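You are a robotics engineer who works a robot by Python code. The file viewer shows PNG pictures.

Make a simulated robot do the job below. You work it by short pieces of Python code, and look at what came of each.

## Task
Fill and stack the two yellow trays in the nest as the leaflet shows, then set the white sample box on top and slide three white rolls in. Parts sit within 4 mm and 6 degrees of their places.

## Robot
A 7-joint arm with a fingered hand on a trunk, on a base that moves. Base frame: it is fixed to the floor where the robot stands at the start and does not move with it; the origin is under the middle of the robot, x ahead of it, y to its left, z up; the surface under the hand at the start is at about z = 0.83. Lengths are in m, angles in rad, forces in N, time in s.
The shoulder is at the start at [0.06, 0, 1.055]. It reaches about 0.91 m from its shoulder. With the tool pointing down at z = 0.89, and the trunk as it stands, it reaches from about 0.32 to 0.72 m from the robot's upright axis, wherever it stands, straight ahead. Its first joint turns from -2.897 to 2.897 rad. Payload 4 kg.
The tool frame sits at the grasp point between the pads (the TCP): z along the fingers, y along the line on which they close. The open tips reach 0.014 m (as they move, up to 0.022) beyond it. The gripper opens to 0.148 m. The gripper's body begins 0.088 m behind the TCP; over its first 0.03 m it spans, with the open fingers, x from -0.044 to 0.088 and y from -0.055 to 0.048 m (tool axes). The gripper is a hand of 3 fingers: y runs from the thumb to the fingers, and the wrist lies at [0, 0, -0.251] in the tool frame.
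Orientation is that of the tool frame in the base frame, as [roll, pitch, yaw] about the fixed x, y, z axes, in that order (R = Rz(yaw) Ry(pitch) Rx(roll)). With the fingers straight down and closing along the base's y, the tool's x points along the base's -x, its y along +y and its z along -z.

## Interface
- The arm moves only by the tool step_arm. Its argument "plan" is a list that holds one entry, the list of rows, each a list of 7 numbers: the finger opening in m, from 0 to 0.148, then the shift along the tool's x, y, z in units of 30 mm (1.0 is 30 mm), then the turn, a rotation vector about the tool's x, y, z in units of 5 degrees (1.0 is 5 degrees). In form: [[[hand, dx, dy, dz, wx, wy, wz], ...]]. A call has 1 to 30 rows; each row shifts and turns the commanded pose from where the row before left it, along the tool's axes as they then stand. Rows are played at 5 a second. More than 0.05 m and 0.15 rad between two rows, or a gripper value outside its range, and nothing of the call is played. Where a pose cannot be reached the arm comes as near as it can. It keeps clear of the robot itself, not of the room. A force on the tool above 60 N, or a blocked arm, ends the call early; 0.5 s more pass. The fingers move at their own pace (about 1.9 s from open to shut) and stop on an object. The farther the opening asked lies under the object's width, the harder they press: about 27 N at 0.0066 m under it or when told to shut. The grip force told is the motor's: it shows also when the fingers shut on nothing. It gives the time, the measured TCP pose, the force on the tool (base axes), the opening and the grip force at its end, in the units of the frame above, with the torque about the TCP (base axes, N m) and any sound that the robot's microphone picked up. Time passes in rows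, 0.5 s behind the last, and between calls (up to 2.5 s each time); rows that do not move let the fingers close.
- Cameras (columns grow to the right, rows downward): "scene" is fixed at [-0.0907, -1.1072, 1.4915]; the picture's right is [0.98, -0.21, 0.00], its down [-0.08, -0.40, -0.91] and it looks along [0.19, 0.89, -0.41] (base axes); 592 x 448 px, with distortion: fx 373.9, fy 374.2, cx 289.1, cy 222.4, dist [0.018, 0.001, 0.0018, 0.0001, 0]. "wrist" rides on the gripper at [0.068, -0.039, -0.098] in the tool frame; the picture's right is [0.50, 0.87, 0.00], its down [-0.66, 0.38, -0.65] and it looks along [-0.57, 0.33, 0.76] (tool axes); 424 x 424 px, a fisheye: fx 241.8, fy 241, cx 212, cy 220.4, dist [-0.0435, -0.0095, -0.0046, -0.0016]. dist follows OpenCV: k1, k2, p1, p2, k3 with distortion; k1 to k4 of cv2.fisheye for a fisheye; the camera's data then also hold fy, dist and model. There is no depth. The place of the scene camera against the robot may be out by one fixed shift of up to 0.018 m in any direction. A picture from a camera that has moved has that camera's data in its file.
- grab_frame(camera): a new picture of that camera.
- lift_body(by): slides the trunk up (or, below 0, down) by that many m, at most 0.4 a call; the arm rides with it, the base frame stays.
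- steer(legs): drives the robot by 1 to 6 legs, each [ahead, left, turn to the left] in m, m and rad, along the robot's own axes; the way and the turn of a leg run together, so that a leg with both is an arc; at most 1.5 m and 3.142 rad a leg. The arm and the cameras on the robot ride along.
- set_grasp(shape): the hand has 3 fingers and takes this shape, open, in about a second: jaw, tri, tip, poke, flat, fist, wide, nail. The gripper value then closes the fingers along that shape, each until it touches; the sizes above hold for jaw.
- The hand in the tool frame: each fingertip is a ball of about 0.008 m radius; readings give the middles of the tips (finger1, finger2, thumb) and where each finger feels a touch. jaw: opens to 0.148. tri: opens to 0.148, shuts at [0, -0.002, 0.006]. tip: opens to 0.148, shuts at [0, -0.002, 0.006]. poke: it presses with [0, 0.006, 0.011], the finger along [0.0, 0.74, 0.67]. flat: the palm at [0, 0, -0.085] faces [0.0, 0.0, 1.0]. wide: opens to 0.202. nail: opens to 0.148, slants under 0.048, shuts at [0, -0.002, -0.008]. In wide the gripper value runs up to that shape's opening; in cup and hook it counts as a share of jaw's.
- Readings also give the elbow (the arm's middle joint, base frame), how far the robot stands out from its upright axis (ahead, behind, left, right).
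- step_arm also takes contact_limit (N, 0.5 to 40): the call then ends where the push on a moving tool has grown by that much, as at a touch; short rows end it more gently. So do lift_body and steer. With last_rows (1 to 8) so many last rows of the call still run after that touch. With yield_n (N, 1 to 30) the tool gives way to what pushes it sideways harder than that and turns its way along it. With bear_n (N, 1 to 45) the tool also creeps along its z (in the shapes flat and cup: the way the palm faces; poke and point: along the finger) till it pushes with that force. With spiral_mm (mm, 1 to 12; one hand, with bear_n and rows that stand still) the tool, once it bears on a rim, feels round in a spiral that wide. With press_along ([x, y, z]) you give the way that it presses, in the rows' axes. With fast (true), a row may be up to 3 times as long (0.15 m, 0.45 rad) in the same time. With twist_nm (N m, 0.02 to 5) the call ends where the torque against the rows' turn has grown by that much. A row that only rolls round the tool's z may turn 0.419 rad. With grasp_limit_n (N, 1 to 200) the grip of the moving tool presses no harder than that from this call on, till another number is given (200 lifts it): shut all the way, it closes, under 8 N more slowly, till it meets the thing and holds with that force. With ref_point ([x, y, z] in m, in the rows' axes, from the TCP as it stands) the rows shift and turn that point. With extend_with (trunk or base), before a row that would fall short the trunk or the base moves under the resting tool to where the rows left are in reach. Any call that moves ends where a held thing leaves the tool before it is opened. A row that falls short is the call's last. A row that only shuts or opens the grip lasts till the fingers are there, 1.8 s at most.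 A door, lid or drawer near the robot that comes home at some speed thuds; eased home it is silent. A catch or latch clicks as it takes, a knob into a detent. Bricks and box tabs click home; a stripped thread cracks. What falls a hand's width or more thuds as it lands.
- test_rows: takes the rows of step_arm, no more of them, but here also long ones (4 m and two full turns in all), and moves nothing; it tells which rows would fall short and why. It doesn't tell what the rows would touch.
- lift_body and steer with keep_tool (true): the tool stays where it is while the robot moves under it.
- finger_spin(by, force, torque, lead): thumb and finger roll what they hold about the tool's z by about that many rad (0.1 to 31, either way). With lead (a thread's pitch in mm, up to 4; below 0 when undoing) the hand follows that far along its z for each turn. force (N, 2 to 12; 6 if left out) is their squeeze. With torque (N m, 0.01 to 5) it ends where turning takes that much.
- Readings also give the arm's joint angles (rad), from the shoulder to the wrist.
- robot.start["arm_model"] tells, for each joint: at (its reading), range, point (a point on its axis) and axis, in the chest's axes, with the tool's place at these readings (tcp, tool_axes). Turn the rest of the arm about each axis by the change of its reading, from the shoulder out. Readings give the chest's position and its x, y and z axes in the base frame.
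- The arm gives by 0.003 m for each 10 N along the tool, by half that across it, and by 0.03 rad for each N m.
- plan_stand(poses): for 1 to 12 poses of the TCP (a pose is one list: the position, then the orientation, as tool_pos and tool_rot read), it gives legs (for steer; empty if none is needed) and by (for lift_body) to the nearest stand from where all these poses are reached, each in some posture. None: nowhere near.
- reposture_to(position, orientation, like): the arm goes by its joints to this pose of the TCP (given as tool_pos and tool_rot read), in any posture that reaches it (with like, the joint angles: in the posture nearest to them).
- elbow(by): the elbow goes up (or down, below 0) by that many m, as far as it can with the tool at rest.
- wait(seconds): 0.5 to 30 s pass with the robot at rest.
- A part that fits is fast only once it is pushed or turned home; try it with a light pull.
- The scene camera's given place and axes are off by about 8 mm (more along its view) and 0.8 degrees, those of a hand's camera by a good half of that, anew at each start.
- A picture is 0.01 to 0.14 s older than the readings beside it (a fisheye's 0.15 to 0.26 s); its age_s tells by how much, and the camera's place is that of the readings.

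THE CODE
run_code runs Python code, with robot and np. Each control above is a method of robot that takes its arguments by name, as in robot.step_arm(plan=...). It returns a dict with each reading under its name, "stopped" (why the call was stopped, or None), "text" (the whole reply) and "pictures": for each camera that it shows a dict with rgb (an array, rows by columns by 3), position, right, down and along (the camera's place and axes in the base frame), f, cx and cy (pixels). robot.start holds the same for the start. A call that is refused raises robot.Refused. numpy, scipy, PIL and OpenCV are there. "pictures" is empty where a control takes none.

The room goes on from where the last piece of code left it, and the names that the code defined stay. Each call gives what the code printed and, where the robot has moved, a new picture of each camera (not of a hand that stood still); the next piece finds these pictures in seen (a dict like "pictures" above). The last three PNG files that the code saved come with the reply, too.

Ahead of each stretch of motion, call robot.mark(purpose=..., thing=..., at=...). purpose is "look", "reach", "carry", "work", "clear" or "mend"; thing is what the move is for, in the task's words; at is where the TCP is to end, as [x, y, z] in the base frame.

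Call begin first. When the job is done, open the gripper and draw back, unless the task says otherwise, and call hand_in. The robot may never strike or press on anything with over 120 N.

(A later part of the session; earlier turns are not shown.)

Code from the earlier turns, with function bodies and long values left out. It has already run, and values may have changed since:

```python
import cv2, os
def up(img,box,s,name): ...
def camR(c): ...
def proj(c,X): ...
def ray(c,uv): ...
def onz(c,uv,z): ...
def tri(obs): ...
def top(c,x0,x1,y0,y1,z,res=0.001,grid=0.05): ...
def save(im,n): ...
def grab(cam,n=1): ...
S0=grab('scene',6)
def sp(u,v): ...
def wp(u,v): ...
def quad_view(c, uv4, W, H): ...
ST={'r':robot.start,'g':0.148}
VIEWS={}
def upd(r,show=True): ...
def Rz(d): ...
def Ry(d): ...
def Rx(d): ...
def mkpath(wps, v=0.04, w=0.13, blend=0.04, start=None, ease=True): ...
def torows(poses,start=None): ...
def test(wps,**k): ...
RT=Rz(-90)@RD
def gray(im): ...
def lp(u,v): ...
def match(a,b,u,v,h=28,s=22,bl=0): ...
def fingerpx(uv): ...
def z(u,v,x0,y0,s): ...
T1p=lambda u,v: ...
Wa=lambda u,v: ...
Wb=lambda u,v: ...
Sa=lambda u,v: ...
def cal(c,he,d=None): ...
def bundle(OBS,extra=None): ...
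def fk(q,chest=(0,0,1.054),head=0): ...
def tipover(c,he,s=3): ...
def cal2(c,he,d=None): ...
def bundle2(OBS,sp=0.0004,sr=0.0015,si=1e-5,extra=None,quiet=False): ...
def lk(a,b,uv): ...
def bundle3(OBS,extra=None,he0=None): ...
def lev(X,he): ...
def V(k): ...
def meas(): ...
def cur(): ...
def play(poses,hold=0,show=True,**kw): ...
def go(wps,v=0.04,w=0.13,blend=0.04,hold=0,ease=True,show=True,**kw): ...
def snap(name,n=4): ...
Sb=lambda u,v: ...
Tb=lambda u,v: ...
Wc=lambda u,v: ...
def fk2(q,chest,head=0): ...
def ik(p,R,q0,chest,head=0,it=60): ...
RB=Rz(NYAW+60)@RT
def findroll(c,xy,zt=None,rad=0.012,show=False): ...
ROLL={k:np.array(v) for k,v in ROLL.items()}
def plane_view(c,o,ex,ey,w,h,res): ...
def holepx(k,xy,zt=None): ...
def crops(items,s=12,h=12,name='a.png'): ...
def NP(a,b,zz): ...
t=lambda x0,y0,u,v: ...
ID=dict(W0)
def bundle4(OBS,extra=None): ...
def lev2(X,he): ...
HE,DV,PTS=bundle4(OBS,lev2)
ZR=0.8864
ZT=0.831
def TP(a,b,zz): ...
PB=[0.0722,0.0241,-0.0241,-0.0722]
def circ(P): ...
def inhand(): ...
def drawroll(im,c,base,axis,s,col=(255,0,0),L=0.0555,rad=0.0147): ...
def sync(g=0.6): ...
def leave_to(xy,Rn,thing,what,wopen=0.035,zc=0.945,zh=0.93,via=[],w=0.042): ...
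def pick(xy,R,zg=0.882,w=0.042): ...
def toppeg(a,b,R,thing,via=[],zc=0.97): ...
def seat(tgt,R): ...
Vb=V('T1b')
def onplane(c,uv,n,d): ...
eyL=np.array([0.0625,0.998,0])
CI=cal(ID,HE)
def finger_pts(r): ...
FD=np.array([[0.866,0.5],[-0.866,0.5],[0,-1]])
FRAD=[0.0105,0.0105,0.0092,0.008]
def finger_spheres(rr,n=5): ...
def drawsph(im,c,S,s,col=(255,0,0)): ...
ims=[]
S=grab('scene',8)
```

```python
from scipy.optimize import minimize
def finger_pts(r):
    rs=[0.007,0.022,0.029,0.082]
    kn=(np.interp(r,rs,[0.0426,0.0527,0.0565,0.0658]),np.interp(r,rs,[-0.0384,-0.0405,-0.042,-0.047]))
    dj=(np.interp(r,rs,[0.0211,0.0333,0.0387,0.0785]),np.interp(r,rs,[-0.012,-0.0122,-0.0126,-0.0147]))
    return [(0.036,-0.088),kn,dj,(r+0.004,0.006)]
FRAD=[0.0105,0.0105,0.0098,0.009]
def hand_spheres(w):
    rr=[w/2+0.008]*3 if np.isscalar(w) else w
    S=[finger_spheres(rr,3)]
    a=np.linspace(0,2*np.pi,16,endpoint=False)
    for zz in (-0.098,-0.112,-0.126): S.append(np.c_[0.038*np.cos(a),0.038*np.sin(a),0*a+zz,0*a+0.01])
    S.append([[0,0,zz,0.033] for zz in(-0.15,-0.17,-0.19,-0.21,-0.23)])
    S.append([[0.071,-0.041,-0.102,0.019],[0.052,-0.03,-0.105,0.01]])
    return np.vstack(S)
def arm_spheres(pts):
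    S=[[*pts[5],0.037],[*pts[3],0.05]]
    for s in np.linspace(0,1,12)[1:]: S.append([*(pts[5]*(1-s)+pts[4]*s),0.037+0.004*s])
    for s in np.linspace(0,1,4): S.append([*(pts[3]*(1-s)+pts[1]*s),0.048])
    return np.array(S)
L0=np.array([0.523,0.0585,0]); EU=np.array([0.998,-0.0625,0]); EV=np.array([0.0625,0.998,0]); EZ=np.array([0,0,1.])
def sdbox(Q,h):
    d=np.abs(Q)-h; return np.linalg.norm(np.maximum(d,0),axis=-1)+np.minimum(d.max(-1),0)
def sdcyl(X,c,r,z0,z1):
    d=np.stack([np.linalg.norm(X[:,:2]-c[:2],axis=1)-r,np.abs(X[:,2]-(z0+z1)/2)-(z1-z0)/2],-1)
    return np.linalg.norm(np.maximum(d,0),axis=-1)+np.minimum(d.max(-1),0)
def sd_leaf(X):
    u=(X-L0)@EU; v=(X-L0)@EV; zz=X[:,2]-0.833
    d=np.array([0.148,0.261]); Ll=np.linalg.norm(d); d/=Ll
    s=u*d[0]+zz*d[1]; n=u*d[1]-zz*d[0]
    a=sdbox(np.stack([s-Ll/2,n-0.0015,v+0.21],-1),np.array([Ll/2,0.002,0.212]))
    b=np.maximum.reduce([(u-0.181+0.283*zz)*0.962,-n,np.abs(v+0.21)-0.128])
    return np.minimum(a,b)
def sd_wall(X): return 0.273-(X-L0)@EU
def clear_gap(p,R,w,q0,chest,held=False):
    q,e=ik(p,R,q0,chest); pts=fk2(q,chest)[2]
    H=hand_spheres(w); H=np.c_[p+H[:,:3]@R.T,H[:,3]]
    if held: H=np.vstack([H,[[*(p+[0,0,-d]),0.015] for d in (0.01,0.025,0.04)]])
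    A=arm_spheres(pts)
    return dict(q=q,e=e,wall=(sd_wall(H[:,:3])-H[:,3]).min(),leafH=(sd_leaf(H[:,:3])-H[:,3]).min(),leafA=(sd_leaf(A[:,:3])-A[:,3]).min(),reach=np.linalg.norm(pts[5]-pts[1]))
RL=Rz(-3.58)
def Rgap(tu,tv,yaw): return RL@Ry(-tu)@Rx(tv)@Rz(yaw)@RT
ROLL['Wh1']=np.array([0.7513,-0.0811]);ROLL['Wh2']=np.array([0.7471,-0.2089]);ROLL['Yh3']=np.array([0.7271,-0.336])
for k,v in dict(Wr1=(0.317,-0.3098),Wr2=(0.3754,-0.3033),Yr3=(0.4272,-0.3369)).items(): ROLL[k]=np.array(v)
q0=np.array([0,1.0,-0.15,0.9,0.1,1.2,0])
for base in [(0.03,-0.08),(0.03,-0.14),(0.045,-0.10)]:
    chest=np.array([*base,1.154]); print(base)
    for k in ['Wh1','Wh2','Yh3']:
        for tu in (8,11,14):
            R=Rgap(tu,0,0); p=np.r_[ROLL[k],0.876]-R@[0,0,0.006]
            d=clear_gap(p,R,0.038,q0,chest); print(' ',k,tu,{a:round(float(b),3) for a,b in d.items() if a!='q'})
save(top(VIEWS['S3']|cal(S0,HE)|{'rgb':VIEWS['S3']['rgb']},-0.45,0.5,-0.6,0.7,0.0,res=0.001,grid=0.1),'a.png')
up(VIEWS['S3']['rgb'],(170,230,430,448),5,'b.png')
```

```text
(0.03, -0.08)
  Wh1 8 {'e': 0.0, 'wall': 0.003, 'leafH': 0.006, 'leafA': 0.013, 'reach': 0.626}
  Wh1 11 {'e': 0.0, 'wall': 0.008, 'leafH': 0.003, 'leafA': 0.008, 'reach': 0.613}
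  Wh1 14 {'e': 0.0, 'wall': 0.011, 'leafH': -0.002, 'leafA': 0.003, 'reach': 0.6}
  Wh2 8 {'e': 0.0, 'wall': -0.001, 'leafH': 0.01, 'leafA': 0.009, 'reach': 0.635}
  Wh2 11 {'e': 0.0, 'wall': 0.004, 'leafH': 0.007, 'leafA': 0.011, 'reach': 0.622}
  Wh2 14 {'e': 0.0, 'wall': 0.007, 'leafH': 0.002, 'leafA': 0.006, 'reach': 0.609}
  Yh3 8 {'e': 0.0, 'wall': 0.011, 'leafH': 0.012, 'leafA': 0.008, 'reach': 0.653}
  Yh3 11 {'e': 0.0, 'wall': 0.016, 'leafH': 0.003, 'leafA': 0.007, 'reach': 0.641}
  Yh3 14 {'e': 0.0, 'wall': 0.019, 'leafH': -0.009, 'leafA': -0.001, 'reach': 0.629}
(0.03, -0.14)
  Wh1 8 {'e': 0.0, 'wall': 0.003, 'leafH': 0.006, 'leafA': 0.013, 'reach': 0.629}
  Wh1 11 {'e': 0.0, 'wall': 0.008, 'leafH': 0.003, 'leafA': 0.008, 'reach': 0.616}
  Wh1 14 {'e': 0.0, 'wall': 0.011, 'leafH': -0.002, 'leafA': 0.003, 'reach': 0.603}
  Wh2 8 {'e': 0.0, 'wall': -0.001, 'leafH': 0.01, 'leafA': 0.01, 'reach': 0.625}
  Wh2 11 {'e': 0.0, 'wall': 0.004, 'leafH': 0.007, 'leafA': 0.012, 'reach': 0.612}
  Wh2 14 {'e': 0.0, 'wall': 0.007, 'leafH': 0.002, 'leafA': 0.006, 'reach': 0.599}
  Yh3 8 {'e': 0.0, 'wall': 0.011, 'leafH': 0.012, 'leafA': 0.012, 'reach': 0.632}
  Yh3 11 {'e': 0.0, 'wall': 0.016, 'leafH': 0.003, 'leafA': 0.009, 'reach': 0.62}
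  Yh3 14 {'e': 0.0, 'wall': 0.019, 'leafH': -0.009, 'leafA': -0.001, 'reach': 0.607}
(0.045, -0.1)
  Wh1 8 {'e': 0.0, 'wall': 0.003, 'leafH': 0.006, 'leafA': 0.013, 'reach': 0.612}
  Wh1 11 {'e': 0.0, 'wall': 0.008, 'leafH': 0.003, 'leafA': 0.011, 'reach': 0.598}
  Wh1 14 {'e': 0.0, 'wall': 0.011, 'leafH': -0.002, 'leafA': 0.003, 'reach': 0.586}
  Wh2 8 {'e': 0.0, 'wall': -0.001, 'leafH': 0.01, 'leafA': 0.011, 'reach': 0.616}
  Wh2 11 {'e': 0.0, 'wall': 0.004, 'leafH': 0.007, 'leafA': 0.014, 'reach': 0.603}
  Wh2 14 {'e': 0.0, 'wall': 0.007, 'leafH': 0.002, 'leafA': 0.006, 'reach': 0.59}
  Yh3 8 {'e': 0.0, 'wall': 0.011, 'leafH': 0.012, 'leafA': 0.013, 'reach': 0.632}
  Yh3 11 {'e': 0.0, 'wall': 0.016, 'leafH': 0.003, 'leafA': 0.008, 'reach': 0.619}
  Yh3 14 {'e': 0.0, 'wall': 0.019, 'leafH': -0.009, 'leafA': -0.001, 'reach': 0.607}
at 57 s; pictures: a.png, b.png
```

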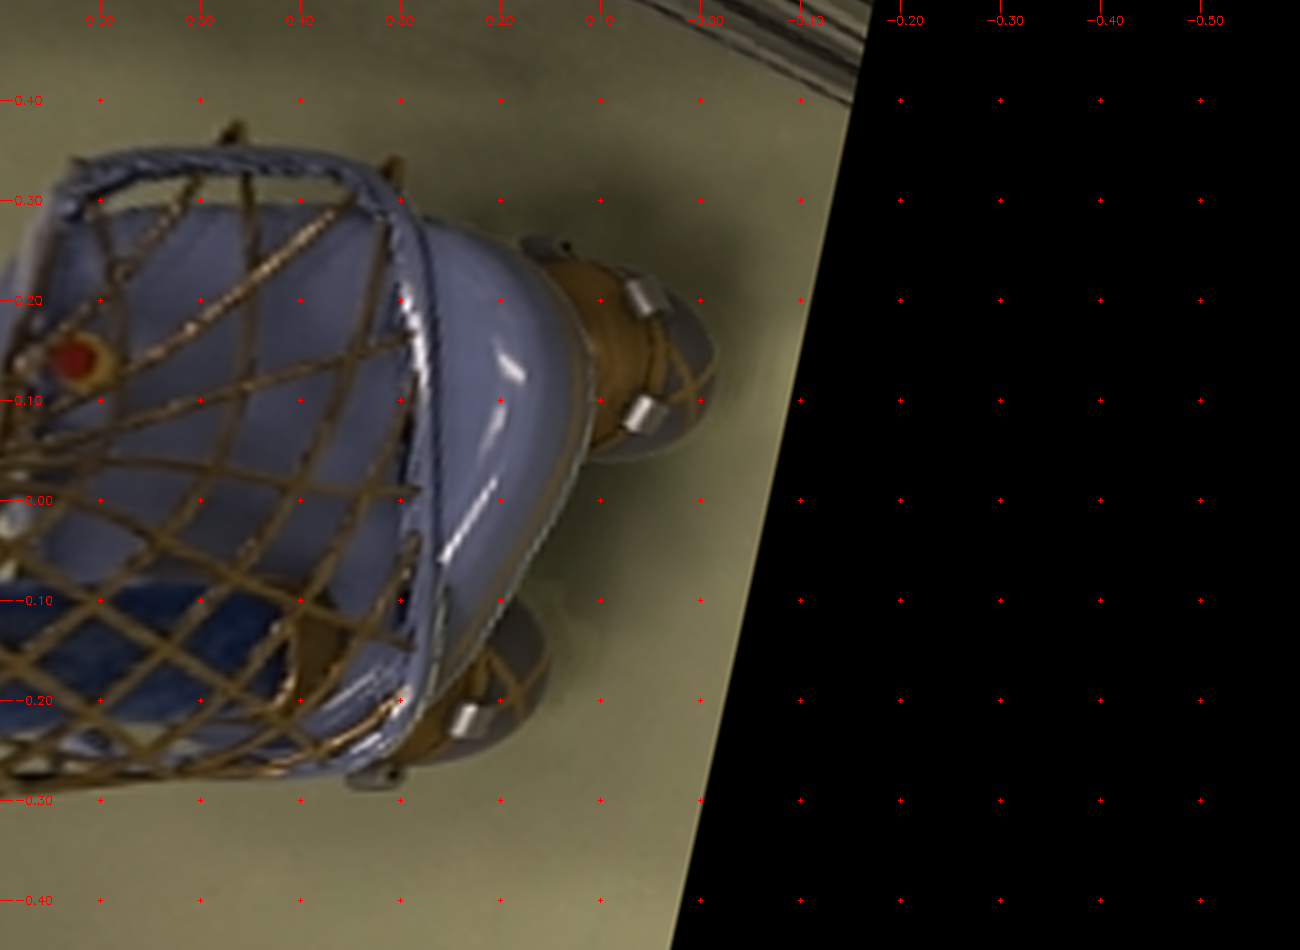

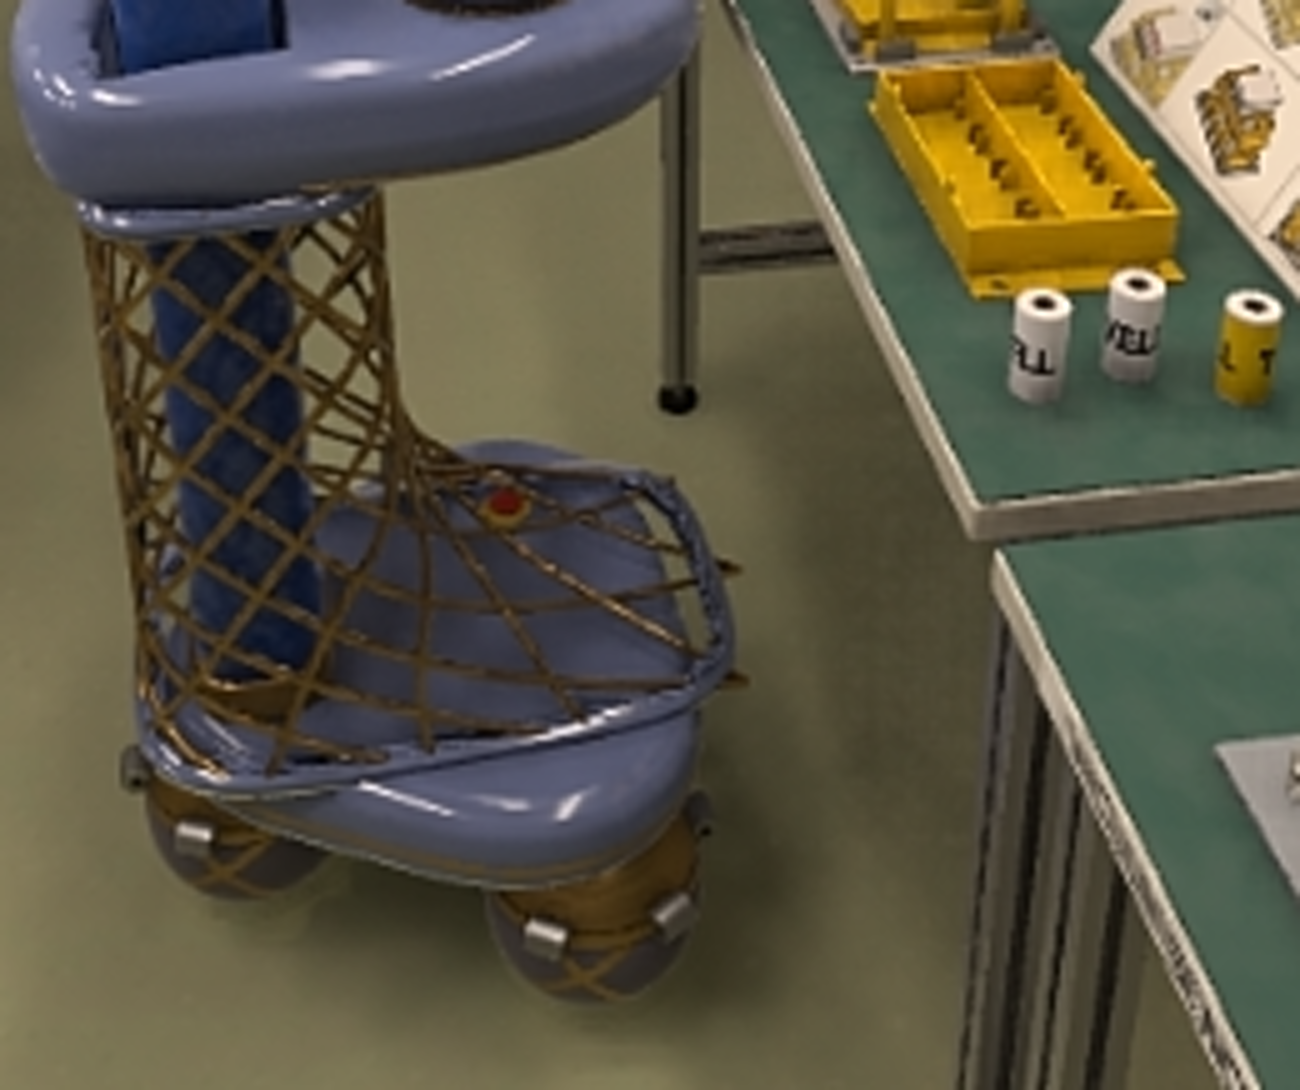

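```python
cs=cal(S0,HE)
print('far leg',onz(cs,z(678,405,170,230,5),0.005),'wheel',onz(cs,z(592,905,170,230,5),0.09),onz(cs,z(240,810,170,230,5),0.09))
print('platform underside',onplane(cs,[z(500,165,170,230,5),z(640,105,170,230,5)],[0,1,0],0.191-0.14))
chest=np.array([0.04,-0.10,1.154])
for k in ['Wh1','Wh2','Yh3']:
    res_=[]
    for tu in (7,8,9,10,11,12):
        for tv in (-8,0,8):
            for yaw in (-10,-5,0,5):
                R=Rgap(tu,tv,yaw); p=np.r_[ROLL[k],0.879]-R@[0,0,0.006]
                d=clear_gap(p,R,0.037,q0,chest); res_.append((min(d['wall']+0.004,d['leafH'],d['leafA']),tu,tv,yaw,d['wall'],d['leafH'],d['leafA'],d['reach']))
    res_.sort(reverse=True); print(k); print(np.array(res_[:6]))
# entering from the left end, along the gap
for y in (0.16,0.12,0.08,0.04,0,-0.04,-0.08):
    R=Rgap(10,0,0); p=L0+0.236*EU+(y-0.0585+0.0147)*EV+[0,0,0.915]
    d=clear_gap(p,R,0.037,q0,chest); print(y,p,{a:round(float(b),3) for a,b in d.items() if a!='q'})
```

```text
far leg [[0.3789 0.7514 0.005 ]] wheel [[0.1197 0.0072 0.09  ]] [[-0.171   0.1698  0.09  ]]
platform underside [[0.0705 0.051  0.7962]
 [0.1733 0.051  0.8325]]
Wh1
[[ 0.0073  8.      0.      0.      0.0033  0.0073  0.0147  0.6164]
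 [ 0.0071  8.     -8.      0.      0.0031  0.0072  0.0132  0.6213]
 [ 0.0071  8.      8.      0.      0.0031  0.0072  0.0132  0.6144]
 [ 0.0066  9.      8.     -5.      0.003   0.0066  0.0167  0.6101]
 [ 0.0066  9.     -8.      5.      0.003   0.0066  0.0165  0.617 ]
 [ 0.0064  9.      0.      0.      0.0052  0.0064  0.0177  0.612 ]]
Wh2
[[ 0.0081 11.      0.      0.      0.0041  0.0082  0.014   0.608 ]
 [ 0.0073 12.      0.      0.      0.005   0.0073  0.0103  0.6036]
 [ 0.0072 12.      8.      0.      0.0036  0.0072  0.0095  0.6093]
 [ 0.0072 12.     -8.      0.      0.0036  0.0072  0.0104  0.6013]
 [ 0.0072 10.      0.      0.      0.0032  0.0091  0.0176  0.6123]
 [ 0.0068 11.     -8.      0.      0.0028  0.0081  0.014   0.6056]]
Yh3
[[ 0.0142  8.      8.     -5.      0.0103  0.0146  0.0142  0.6486]
 [ 0.0142  8.      8.      0.      0.0114  0.0143  0.0142  0.6486]
 [ 0.0136  7.      0.      0.      0.0096  0.0151  0.0142  0.6405]
 [ 0.0134  7.     -8.      0.      0.0095  0.0134  0.0134  0.6308]
 [ 0.0128  7.      8.      0.      0.0095  0.0164  0.0128  0.6526]
 [ 0.0128  8.      0.     -5.      0.0094  0.0142  0.0128  0.6363]]
0.16 [0.7658 0.1597 0.915 ] {'e': 0.013, 'wall': 0.007, 'leafH': 0.093, 'leafA': 0.072, 'reach': 0.664}
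0.12 [0.7633 0.1198 0.915 ] {'e': 0.0, 'wall': 0.007, 'leafH': 0.058, 'leafA': 0.059, 'reach': 0.659}
0.08 [0.7608 0.0799 0.915 ] {'e': 0.0, 'wall': 0.007, 'leafH': 0.03, 'leafA': 0.047, 'reach': 0.644}
0.04 [0.7583 0.04   0.915 ] {'e': 0.0, 'wall': 0.007, 'leafH': 0.02, 'leafA': 0.028, 'reach': 0.631}
0 [0.7558 0.     0.915 ] {'e': 0.0, 'wall': 0.007, 'leafH': 0.02, 'leafA': 0.019, 'reach': 0.621}
-0.04 [ 0.7533 -0.0399  0.915 ] {'e': 0.0, 'wall': 0.007, 'leafH': 0.014, 'leafA': 0.02, 'reach': 0.613}
-0.08 [ 0.7508 -0.0798  0.915 ] {'e': 0.0, 'wall': 0.007, 'leafH': 0.014, 'leafA': 0.021, 'reach': 0.608}
at 57 s; pictures: none, as the robot has not moved
```

```python
p,R=cur()
robot.mark(purpose='clear',thing='yellow roll',at=[p[0],p[1],p[2]+0.098])
play([(p,R,0.036)],hold=0)
r=upd(robot.lift_body(by=0.098)); print(r['trunk travel left (down, up)'],r['chest position'])
robot.mark(purpose='reach',thing='white roll',at=[*ROLL['Wr2'],0.882])
r=upd(robot.steer(legs=[[0.012,-0.293,0]])); print(r['text'])
ST['cmd']=meas()
```

```text
t 58.6 pos [0.4544, 0.122, 0.891] rot [3.14, 0.001, 2.557] F [0.8, 0.3, -0.4] w 0.0353 gf 0.1 stop None
   | mean force: [0.12, -0.06, -0.26]
   | joints allow a turn about the tool's z of: [5.236, -2.793]
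   err mm [-0.1 -1.1  1.4] deg [0. 0. 0.]
t 60.4 pos [0.4541, 0.1204, 0.9881] rot [3.14, 0.001, 2.557] F [0.2, 0.6, 0.6] w 0.035 gf 0.0 stop None
[-0.587, 0.003] [0.0269, 0.1911, 1.153]
t 62.8 pos [0.4659, -0.1709, 0.9889] rot [3.139, 0.001, 2.556] F [0.3, -0.7, -0.4] w 0.035 gf 0.0 stop None
time_s: 62.8
tool_pos: [0.4659, -0.1709, 0.9889]
tool_rot: [3.139, 0.001, 2.556]
contact_force: [0.3, -0.7, -0.4]
ft_torque: [-0.01, -0.01, -0.02]
gripper_width: 0.035
grasp_force: 0.0
shape: jaw
fingertips: [[0.0237, 0.0133, 0.0057], [-0.0221, 0.0126, 0.0061], [-0.0001, -0.0261, 0.0055]]
joint angles: [0.072, 0.307, -0.133, 2.131, 0.063, 0.703, -1.23]
elbow: [0.2328, -0.1152, 1.4613]
trunk travel left (down, up): [-0.587, 0.003]
robot x, y, heading: [0.0407, -0.101, 0.001]
stands out: [0.494, 0.321, 0.326, 0.314]
chest position: [0.0378, -0.1015, 1.1524]
chest axes: [[1.0, 0.0, 0.0], [0.0, 1.0, 0.0003], [0.0, -0.0003, 1.0]]
at 63 s; pictures: scene, wrist
```

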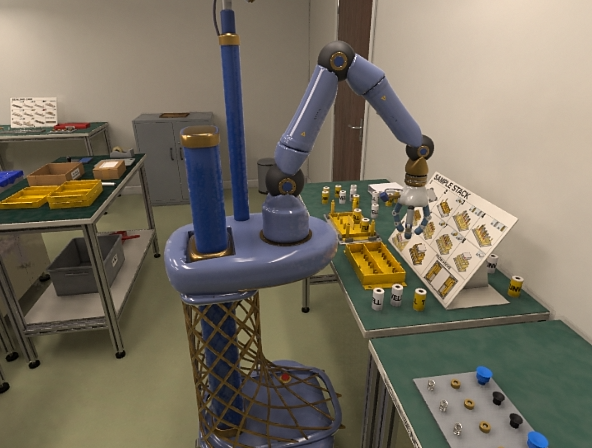

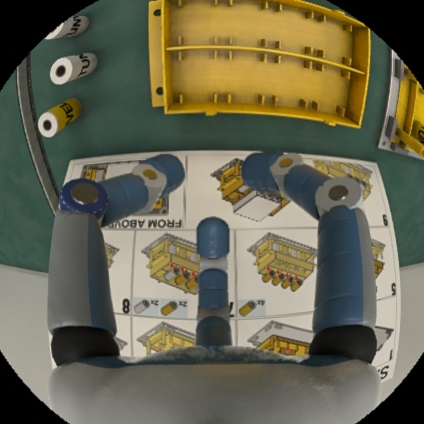

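```python
r=upd(robot.wait(seconds=0.5)); ST['cmd']=meas()
c=snap('U1',8)
for k in ['Wr2','Yr3']: print(k,ROLL[k],findroll(c,ROLL[k]))
save(top(c,0.31,0.49,-0.25,0.04,0.867,res=0.0002,grid=0.01),'a.png')
save(top(c,0.31,0.49,-0.25,0.04,0.8335,res=0.0002,grid=0.01),'b.png')
xy=findroll(c,ROLL['Wr2'])[0]
r=test([([*xy,0.95],RB,0.042),([*xy,0.93],RB,0.042),([*xy,0.882],RB,0.042),([*ROLL['Wr1'],0.97],RB,0.042),([*ROLL['Wr1'],0.882],RB,0.042)])
go([([*xy,0.955],RB,0.042),([*xy,0.93],RB,0.042)],blend=0.025,hold=3)
c=snap('Wr2h')
for k in ['Wr1','Wr2','Yr3']: print(k,ROLL[k],findroll(c,ROLL[k]))
```

```text
t 63.4 pos [0.4665, -0.1706, 0.9894] rot [3.139, 0.003, 2.556] F [0.4, 0.0, -0.8] w 0.035 gf 0.1 stop None
   | mean force: [0.26, 0.27, -0.2]
Wr2 [ 0.3754 -0.3033] (array([ 0.3754, -0.3047]), 147.1, 12.7, 48)
Yr3 [ 0.4272 -0.3369] (array([ 0.4272, -0.3373]), 142.1, 12.7, 48)
11 every row is in reach
fingertips at the last pose, as now bent (base frame): [[0.305, -0.287, 0.876], [0.342, -0.312, 0.876], [0.302, -0.332, 0.876]]
t 65.4 pos [0.3752, -0.3044, 0.9298] rot [3.139, 0.001, 2.556] F [0.3, -0.3, -0.7] w 0.0411 gf 0.0 stop None
   | mean force: [-0.16, -0.29, -0.22]
   | joints allow a turn about the tool's z of: [5.76, -2.443]
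   err mm [-0.2  0.3 -0.2] deg [ 0.09 -0.13 -0.12]
Wr1 [ 0.317  -0.3098] (array([ 0.3153, -0.3108]), 141.2, 13.0, 48)
Wr2 [ 0.3754 -0.3033] (array([ 0.3731, -0.3049]), 111.5, 12.9, 48)
Yr3 [ 0.4272 -0.3369] (array([ 0.4246, -0.3371]), 117.1, 12.8, 48)
at 65 s; pictures: scene, wrist, a.png, b.png
```

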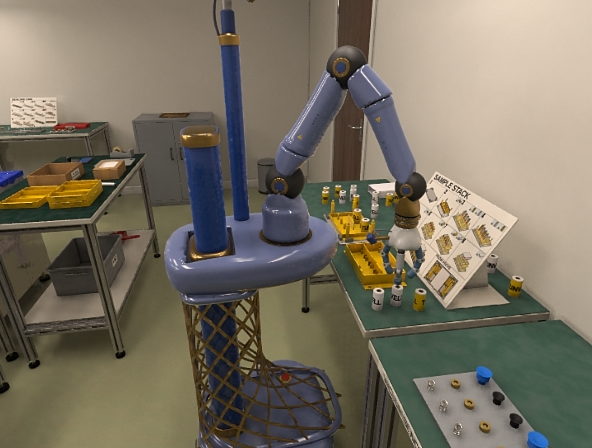

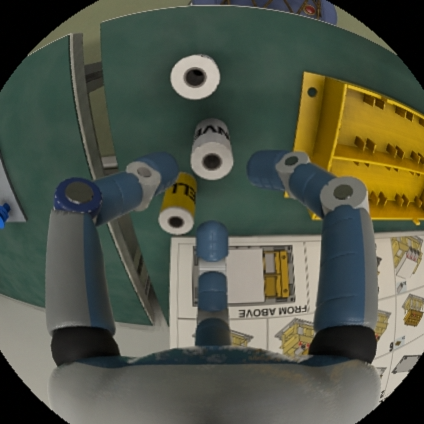

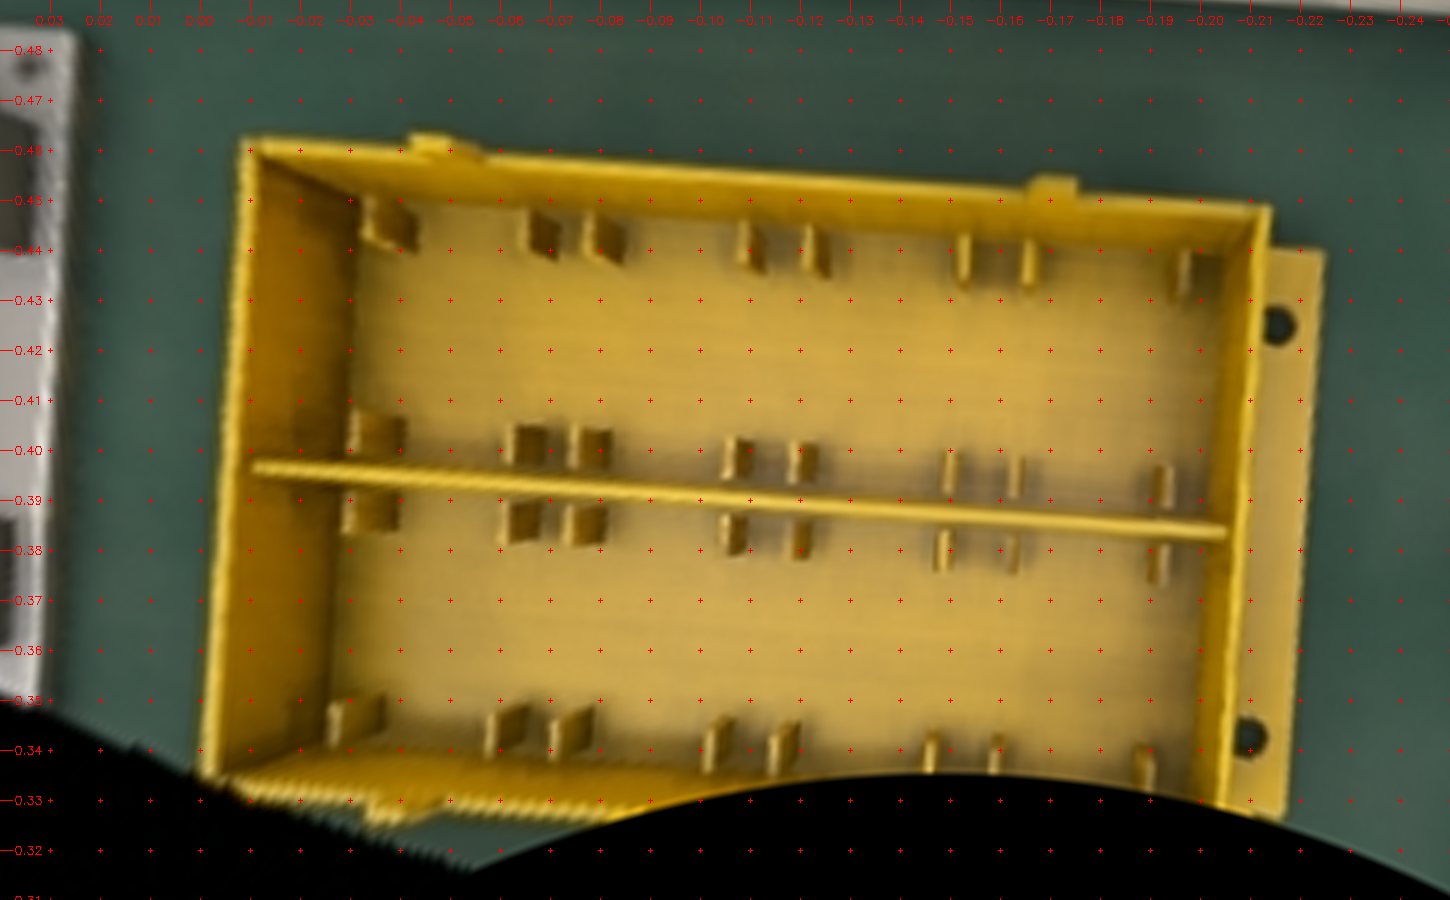

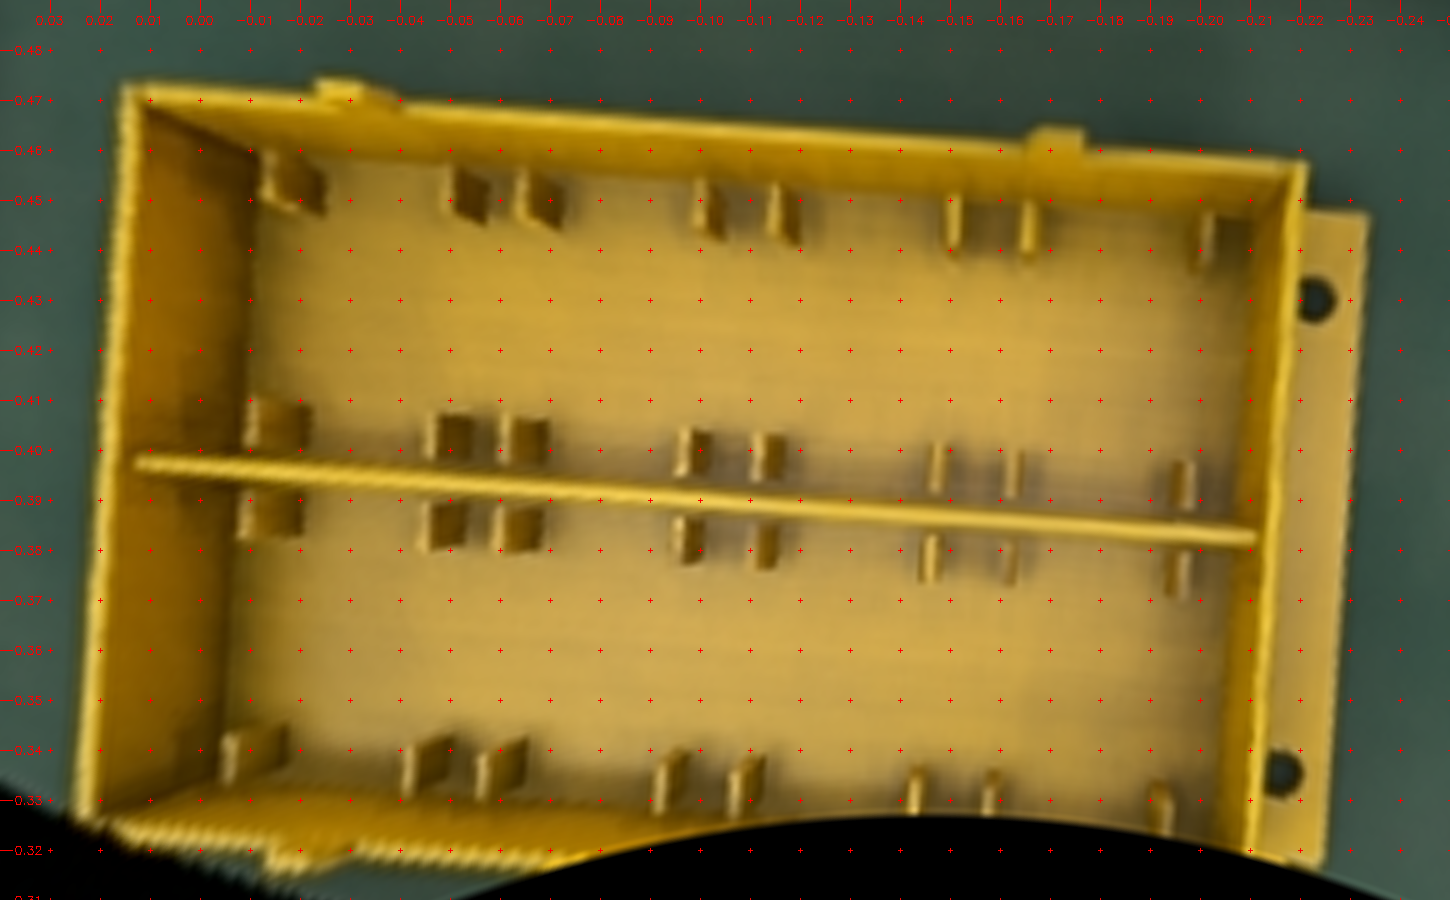

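```python
ROLL['Wr2']=np.array([0.3735,-0.3049]);ROLL['Wr1']=np.array([0.3156,-0.3108]);ROLL['Yr3']=np.array([0.4252,-0.3371])
def pegview(name):
    c=snap(name)
    im=cv2.resize(c['rgb'],None,fx=5,fy=5,interpolation=cv2.INTER_CUBIC)
    p,R=meas(); drawroll(im,c,p+R@(inhand()+[0,0,ST['bot']]),-R[:,2],5)
    for a in(0.033,-0.033):
        for b in PB: cv2.drawMarker(im,tuple(np.int32((proj(c,TP(a,b,0.866))+.5)*5)),(255,0,255),0,12,1)
    save(im[100:1400,300:1800],'a.png'); return c
if pick(ROLL['Wr2'],RB):
    off=inhand(); tgt=TP(0.033,PB[2],0.839+ST['bot'])-RB@off
    robot.mark(purpose='carry',thing='white roll',at=tgt.tolist())
    sync(0.5); p,Q=cur()
    r=go([([p[0],p[1],0.975],Q,None),([tgt[0],tgt[1],0.975],RB,None),([tgt[0],tgt[1],tgt[2]+0.035],RB,None)],v=0.038,blend=0.03,hold=3)
    c=pegview('P3')
    save(top(c,0.34,0.51,0.06,0.34,0.866,res=0.0002,grid=0.01),'b.png')
```

```text
t 68.1 pos [0.3725, -0.3059, 0.8813] rot [3.139, 0.001, 2.556] F [-0.3, 0.6, 0.2] w 0.0252 gf 6.9 stop None
   | mean force: [-0.01, 0.61, -0.23]
   | touch: [[0.0143, 0.0096, 0.0051], [-0.0118, 0.0069, 0.0058], [0.0003, -0.0134, 0.0049]]
   | joints allow a turn about the tool's z of: [5.76, -2.443]
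   err mm [-0.2  0.3 -0.7] deg [ 0.09 -0.13 -0.12]
held True [0.002 0.001 0.   ]
t 72.4 pos [0.4591, 0.1697, 0.9253] rot [-3.139, -0.002, 2.558] F [0.3, -0.2, -1.4] w 0.0249 gf 10.1 stop None
   | mean force: [0.1, 0.16, -0.51]
   | touch: [[0.0132, 0.0083, 0.0049], [-0.012, 0.0074, 0.0056], [-0.0008, -0.013, 0.0045]]
   | joints allow a turn about the tool's z of: [4.189, -3.491]
   err mm [2.2 0.2 1. ] deg [-0.06  0.18 -0.01]
at 72 s; pictures: scene, wrist, a.png, b.png
```

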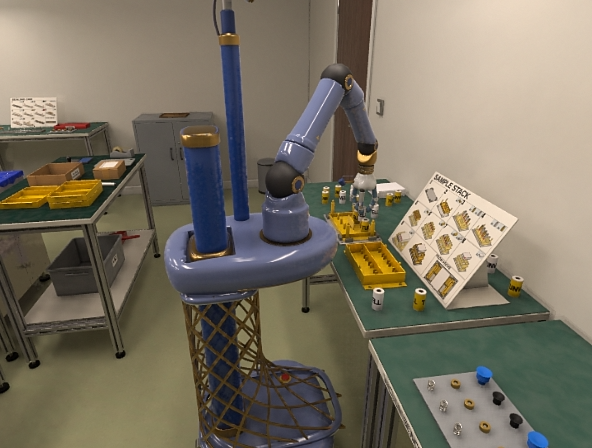

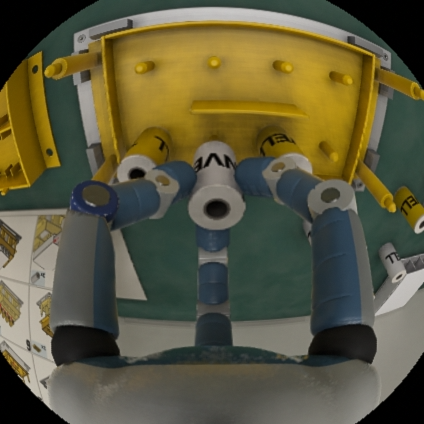

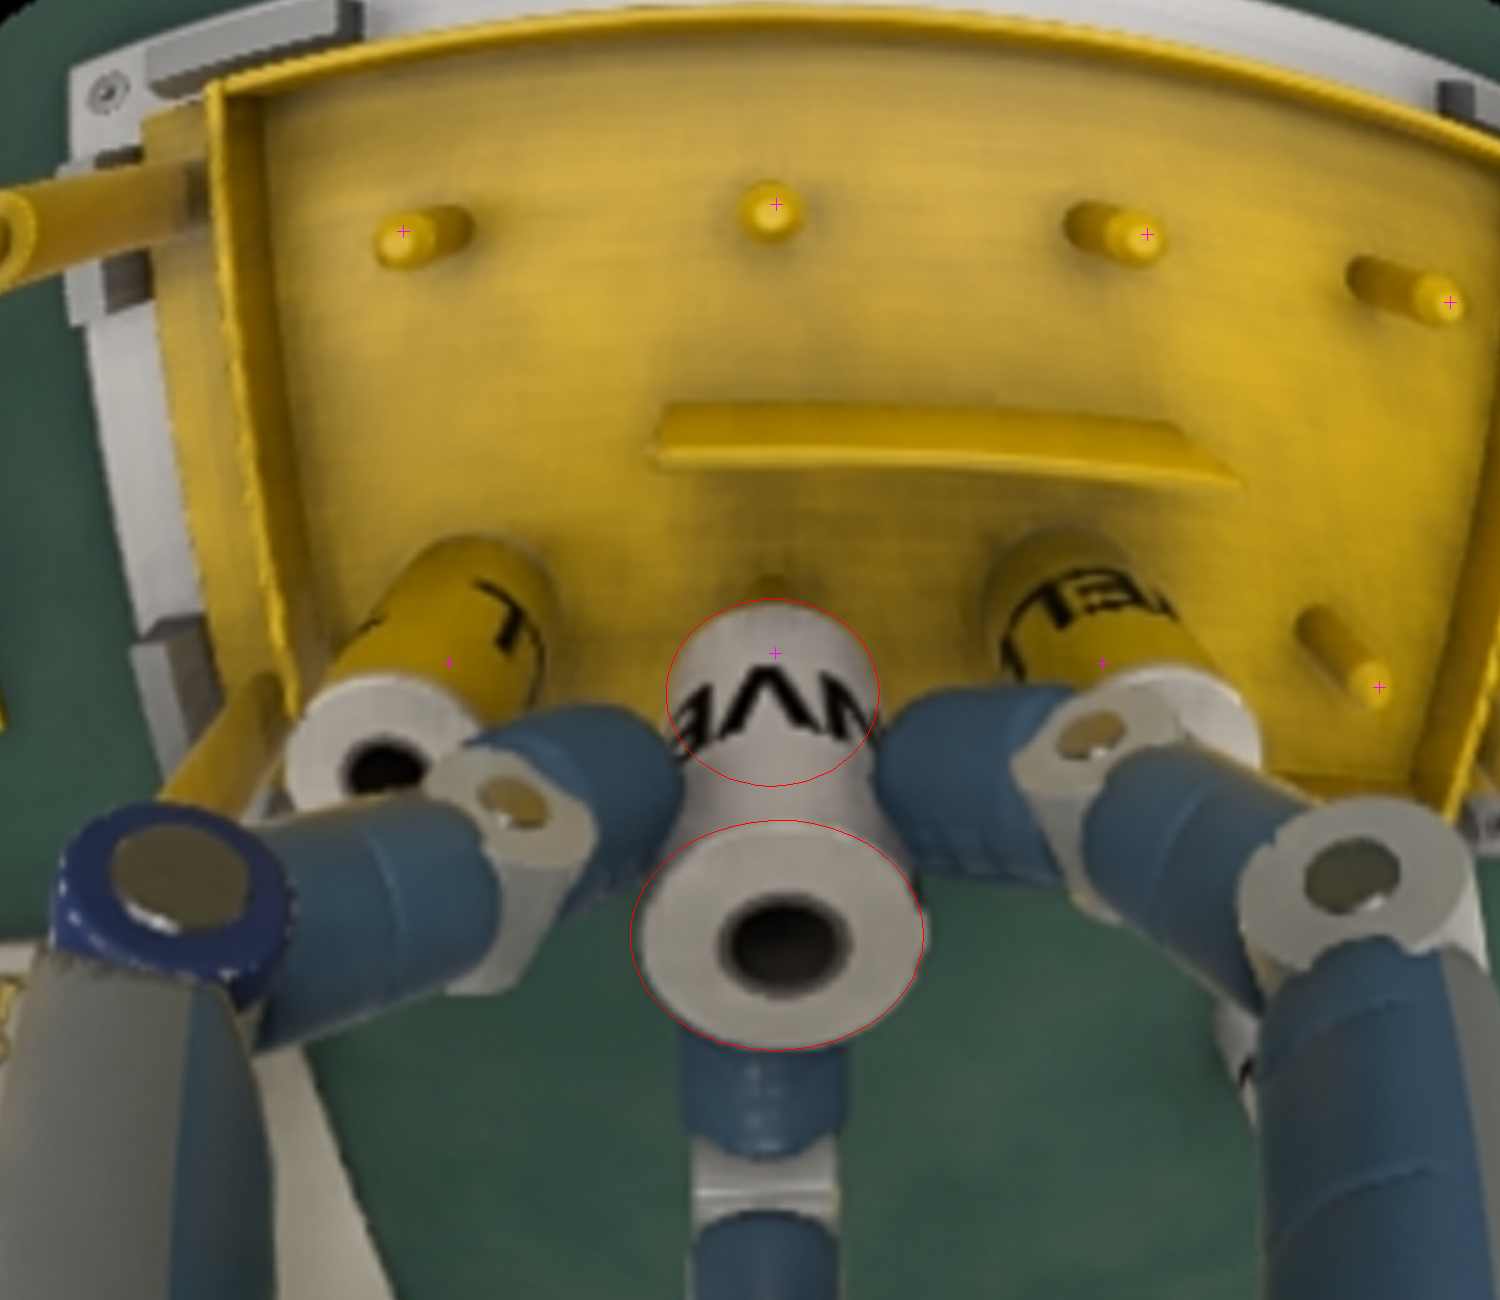

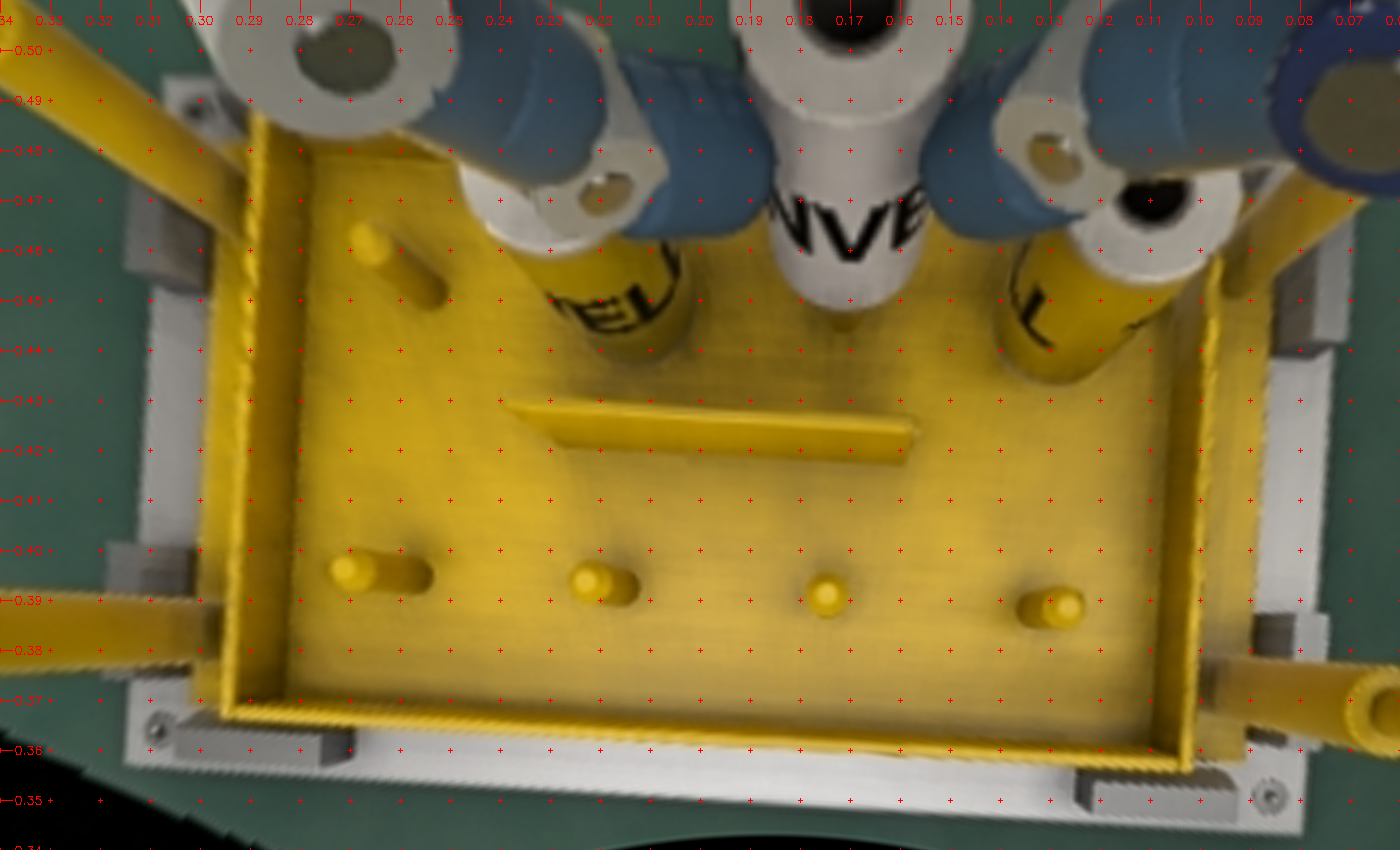

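```python
TC=np.array([0.425,0.197]); TYAW=-3.1
tgt=TP(0.033,PB[2],0.839+ST['bot'])-RB@inhand()
if seat(tgt,RB):
    r=leave_to(ROLL['Wr1'],RB,'white roll','white roll',wopen=0.033,zc=0.95,via=[([0.42,-0.1,0.95],RB,0.042)])
    c=snap('Wr1h'); q=findroll(c,ROLL['Wr1']); print(q)
```

```text
t 74.6 pos [0.457, 0.1706, 0.8902] rot [-3.139, -0.002, 2.558] F [0.0, 0.6, 0.1] w 0.0255 gf 10.4 stop stopped in row 8: the force on the tool changed by as much as was asked; the commanded pose now lies on the row's line, as far along as the tool got
   | touch: [[0.013, 0.0089, 0.0053], [-0.0118, 0.0083, 0.0054], [-0.0008, -0.0134, 0.005]]
   | joints allow a turn about the tool's z of: [4.189, -3.491]
   | stopped in row 8: the force on the tool changed by as much as was asked; the commanded pose now lies on the row's line, as far along as the tool got
   err mm [-0.3  0.6  4.9] deg [-0.06  0.18 -0.01]
seat dz 0.0009
t 80.0 pos [0.3147, -0.3115, 0.9306] rot [-3.136, 0.001, 2.557] F [-0.7, -0.1, 0.2] w 0.043 gf 0.0 stop None
   | mean force: [0.39, -0.04, 0.06]
   | joints allow a turn about the tool's z of: [5.934, -2.269]
   err mm [-0.9 -0.7  0.6] deg [-0.3   0.13 -0.06]
(array([ 0.3152, -0.3104]), 122.2, 12.9, 48)
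at 80 s; pictures: scene, wrist
```

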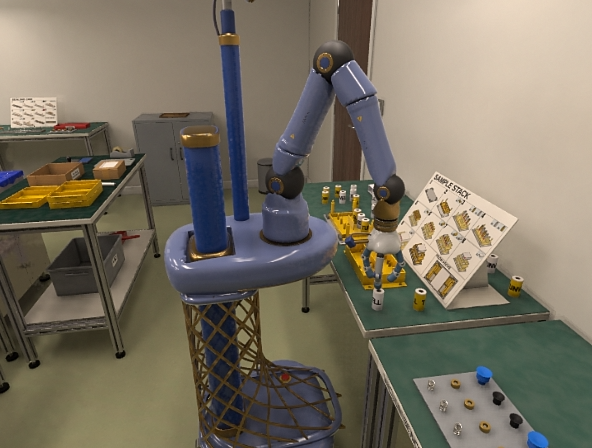

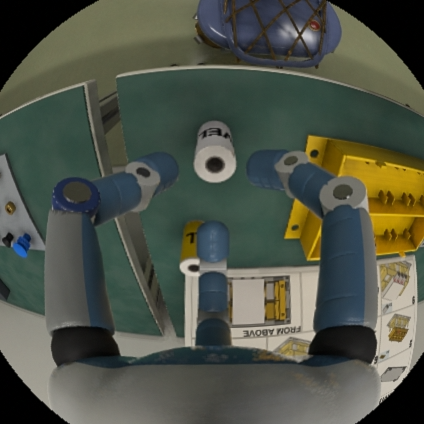

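```python
if pick(q[0],RB):
    tgt=toppeg(0.033,PB[0],RB,'white roll',via=[([0.41,-0.12,0.975],RB,None)],zc=0.975)
    if ST['r']['gripper_width']>0.02: ok=seat(tgt,RB)
def chest(): return np.array(ST['r']['chest position'])
def check_gap(poses,held=False):
    q=np.array(ST['r']['joint angles']); out=[]
    for p,R,g in poses:
        d=clear_gap(p,R,max(g,0.026),q,chest(),held); q=d['q']; out.append([*p,d['e'],d['wall'],d['leafH'],d['leafA'],d['reach']])
    return np.array(out)
def LP(u,y,zz):
    p=L0+u*EU; return p+(y-p[1])/EV[1]*EV+[0,0,zz]
p,R=cur()
Rg=Rgap(9.5,0,0)
wps=[([p[0],p[1],0.95],R,0.033),(LP(0.17,0.17,0.95),Rgap(14,0,5),0.038),(LP(0.226,0.115,0.93),Rgap(11,0,0),0.038),(LP(0.231,0.07,0.925),Rg,0.038)]
print(check_gap(mkpath(wps,blend=0.03)))
```

```text
t 82.8 pos [0.3144, -0.3134, 0.882] rot [3.138, 0.0, 2.558] F [0.3, -0.2, -1.2] w 0.0268 gf 10.7 stop None
   | mean force: [0.08, 0.13, 0.0]
   | touch: [[0.0123, 0.0065, 0.0051], [-0.0136, 0.0075, 0.0045], [-0.0013, -0.0152, 0.0056]]
   | joints allow a turn about the tool's z of: [5.934, -2.443]
   err mm [ 0.  -1.7  0. ] deg [ 0.17 -0.11 -0.01]
held True [ 0.0007 -0.0002  0.    ]
t 87.4 pos [0.4615, 0.2663, 0.9246] rot [-3.142, 0.004, 2.557] F [-0.3, 1.1, -0.4] w 0.0263 gf 9.4 stop None
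   | touch: [[0.0125, 0.0065, 0.0054], [-0.0133, 0.0053, 0.0059], [-0.0019, -0.0154, 0.0052]]
   | joints allow a turn about the tool's z of: [3.84, -3.491]
   err mm [-1.1 -0.8 -0.4] deg [-0.11 -0.2  -0.06]
t 89.7 pos [0.4633, 0.268, 0.8902] rot [3.14, 0.004, 2.557] F [0.4, 0.8, 0.9] w 0.0274 gf 9.3 stop stopped in row 8: the force on the tool changed by as much as was asked; the commanded pose now lies on the row's line, as far along as the tool got
   | touch: [[0.0121, 0.0058, 0.0046], [-0.0125, 0.0076, 0.0049], [-0.0007, -0.0155, 0.0048]]
   | joints allow a turn about the tool's z of: [3.84, -3.491]
   | stopped in row 8: the force on the tool changed by as much as was asked; the commanded pose now lies on the row's line, as far along as the tool got
   err mm [0.7 0.9 4.2] deg [-0.05 -0.24 -0.06]
seat dz 0.0002
[[0.4633 0.268  0.9112 0.     0.2813 0.2011 0.2259 0.5179]
 [0.4714 0.2647 0.945  0.     0.2718 0.2031 0.2266 0.5221]
 [0.4965 0.2543 0.95   0.     0.2478 0.1848 0.2143 0.5264]
 [0.5262 0.242  0.95   0.     0.22   0.1613 0.199  0.5339]
 [0.5559 0.2297 0.95   0.     0.193  0.1403 0.1884 0.543 ]
 [0.5856 0.2174 0.95   0.     0.1668 0.1225 0.1741 0.5536]
 [0.6153 0.2051 0.95   0.     0.1413 0.1078 0.16   0.5657]
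 [0.6451 0.1928 0.95   0.     0.1165 0.0923 0.1504 0.5792]
 [0.6748 0.1805 0.95   0.     0.0922 0.0807 0.1347 0.5942]
 [0.7028 0.1645 0.9473 0.     0.069  0.0675 0.1172 0.6085]
 [0.7298 0.1392 0.9388 0.     0.0412 0.0514 0.091  0.6277]
 [0.7513 0.1094 0.9299 0.     0.0184 0.0428 0.0682 0.6424]
 [0.7546 0.0814 0.9263 0.     0.0126 0.0278 0.0558 0.6406]
 [0.7552 0.07   0.925  0.     0.0107 0.0242 0.0464 0.6395]]
at 90 s; pictures: scene, wrist
```

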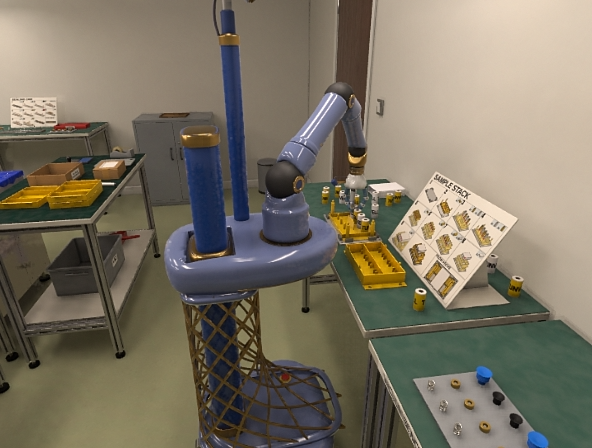

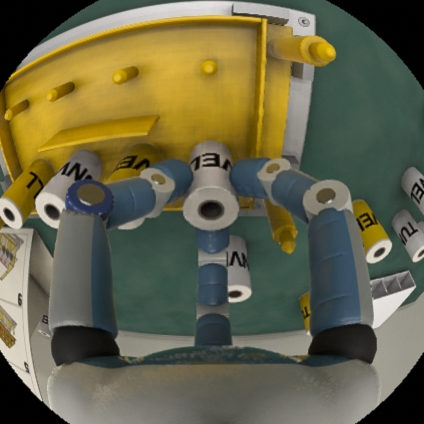

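```python
p,R=cur()
robot.mark(purpose='clear',thing='white roll',at=[p[0],p[1],0.93])
play([(p,R,0.033)],show=False)
robot.mark(purpose='reach',thing='white roll behind the leaflet',at=[*ROLL['Wh1'],0.885])
r=go(wps,blend=0.03,hold=3); print(r['joint angles'],r['elbow'],r['chest position'])
c=snap('G1',8)
for k in ['Wh1','Wh2']: print(k,ROLL[k],findroll(c,ROLL[k]))
im=cv2.resize(c['rgb'],None,fx=3,fy=3,interpolation=cv2.INTER_CUBIC)
def line3(im,c,A,B,s,col=(255,0,0)):
    uv=proj(c,np.linspace(A,B,60)); uv=uv[np.abs(uv).max(1)<1000]
    if len(uv)>1: cv2.polylines(im,[np.int32((uv+.5)*s)],False,col,1)
LQ=lambda u,v,zz:L0+u*EU+v*EV+[0,0,zz]
def gapover(im,c,s):
    line3(im,c,LQ(0.273,0.3,ZT),LQ(0.273,-0.48,ZT),s)
    line3(im,c,LQ(0,0,0.833),LQ(0.148,0,1.094),s); line3(im,c,LQ(0.148,0,1.094),LQ(0.148,-0.42,1.094),s)
    line3(im,c,LQ(0.181,-0.084,0.833),LQ(0.181-0.283*0.2,-0.084,1.033),s); line3(im,c,LQ(0.181,-0.084,0.833),LQ(0.181,-0.336,0.833),s)
gapover(im,c,3); save(im,'a.png')
S=grab('scene',6); up(S['rgb'],(340,100,540,260),6,'b.png')
```

```text
t 94.0 pos [0.7561, 0.0707, 0.9246] rot [2.979, -0.005, 1.513] F [-0.2, -0.5, 0.7] w 0.0381 gf 0.0 stop None
   | mean force: [0.05, -0.31, -0.05]
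   | joints allow a turn about the tool's z of: [2.793, -3.491]
   err mm [ 0.9  0.7 -0.4] deg [0.3  0.17 0.27]
[-0.29, 1.168, -0.047, 0.763, -0.005, 1.054, 0.335] [0.4078, -0.0094, 1.2518] [0.0387, -0.1003, 1.1524]
Wh1 [ 0.7513 -0.0811] (array([ 0.7522, -0.0818]), 110.1, 12.7, 48)
Wh2 [ 0.7471 -0.2089] (array([ 0.748 , -0.2099]), 74.9, 12.6, 37)
at 94 s; pictures: scene, wrist, a.png, b.png
```

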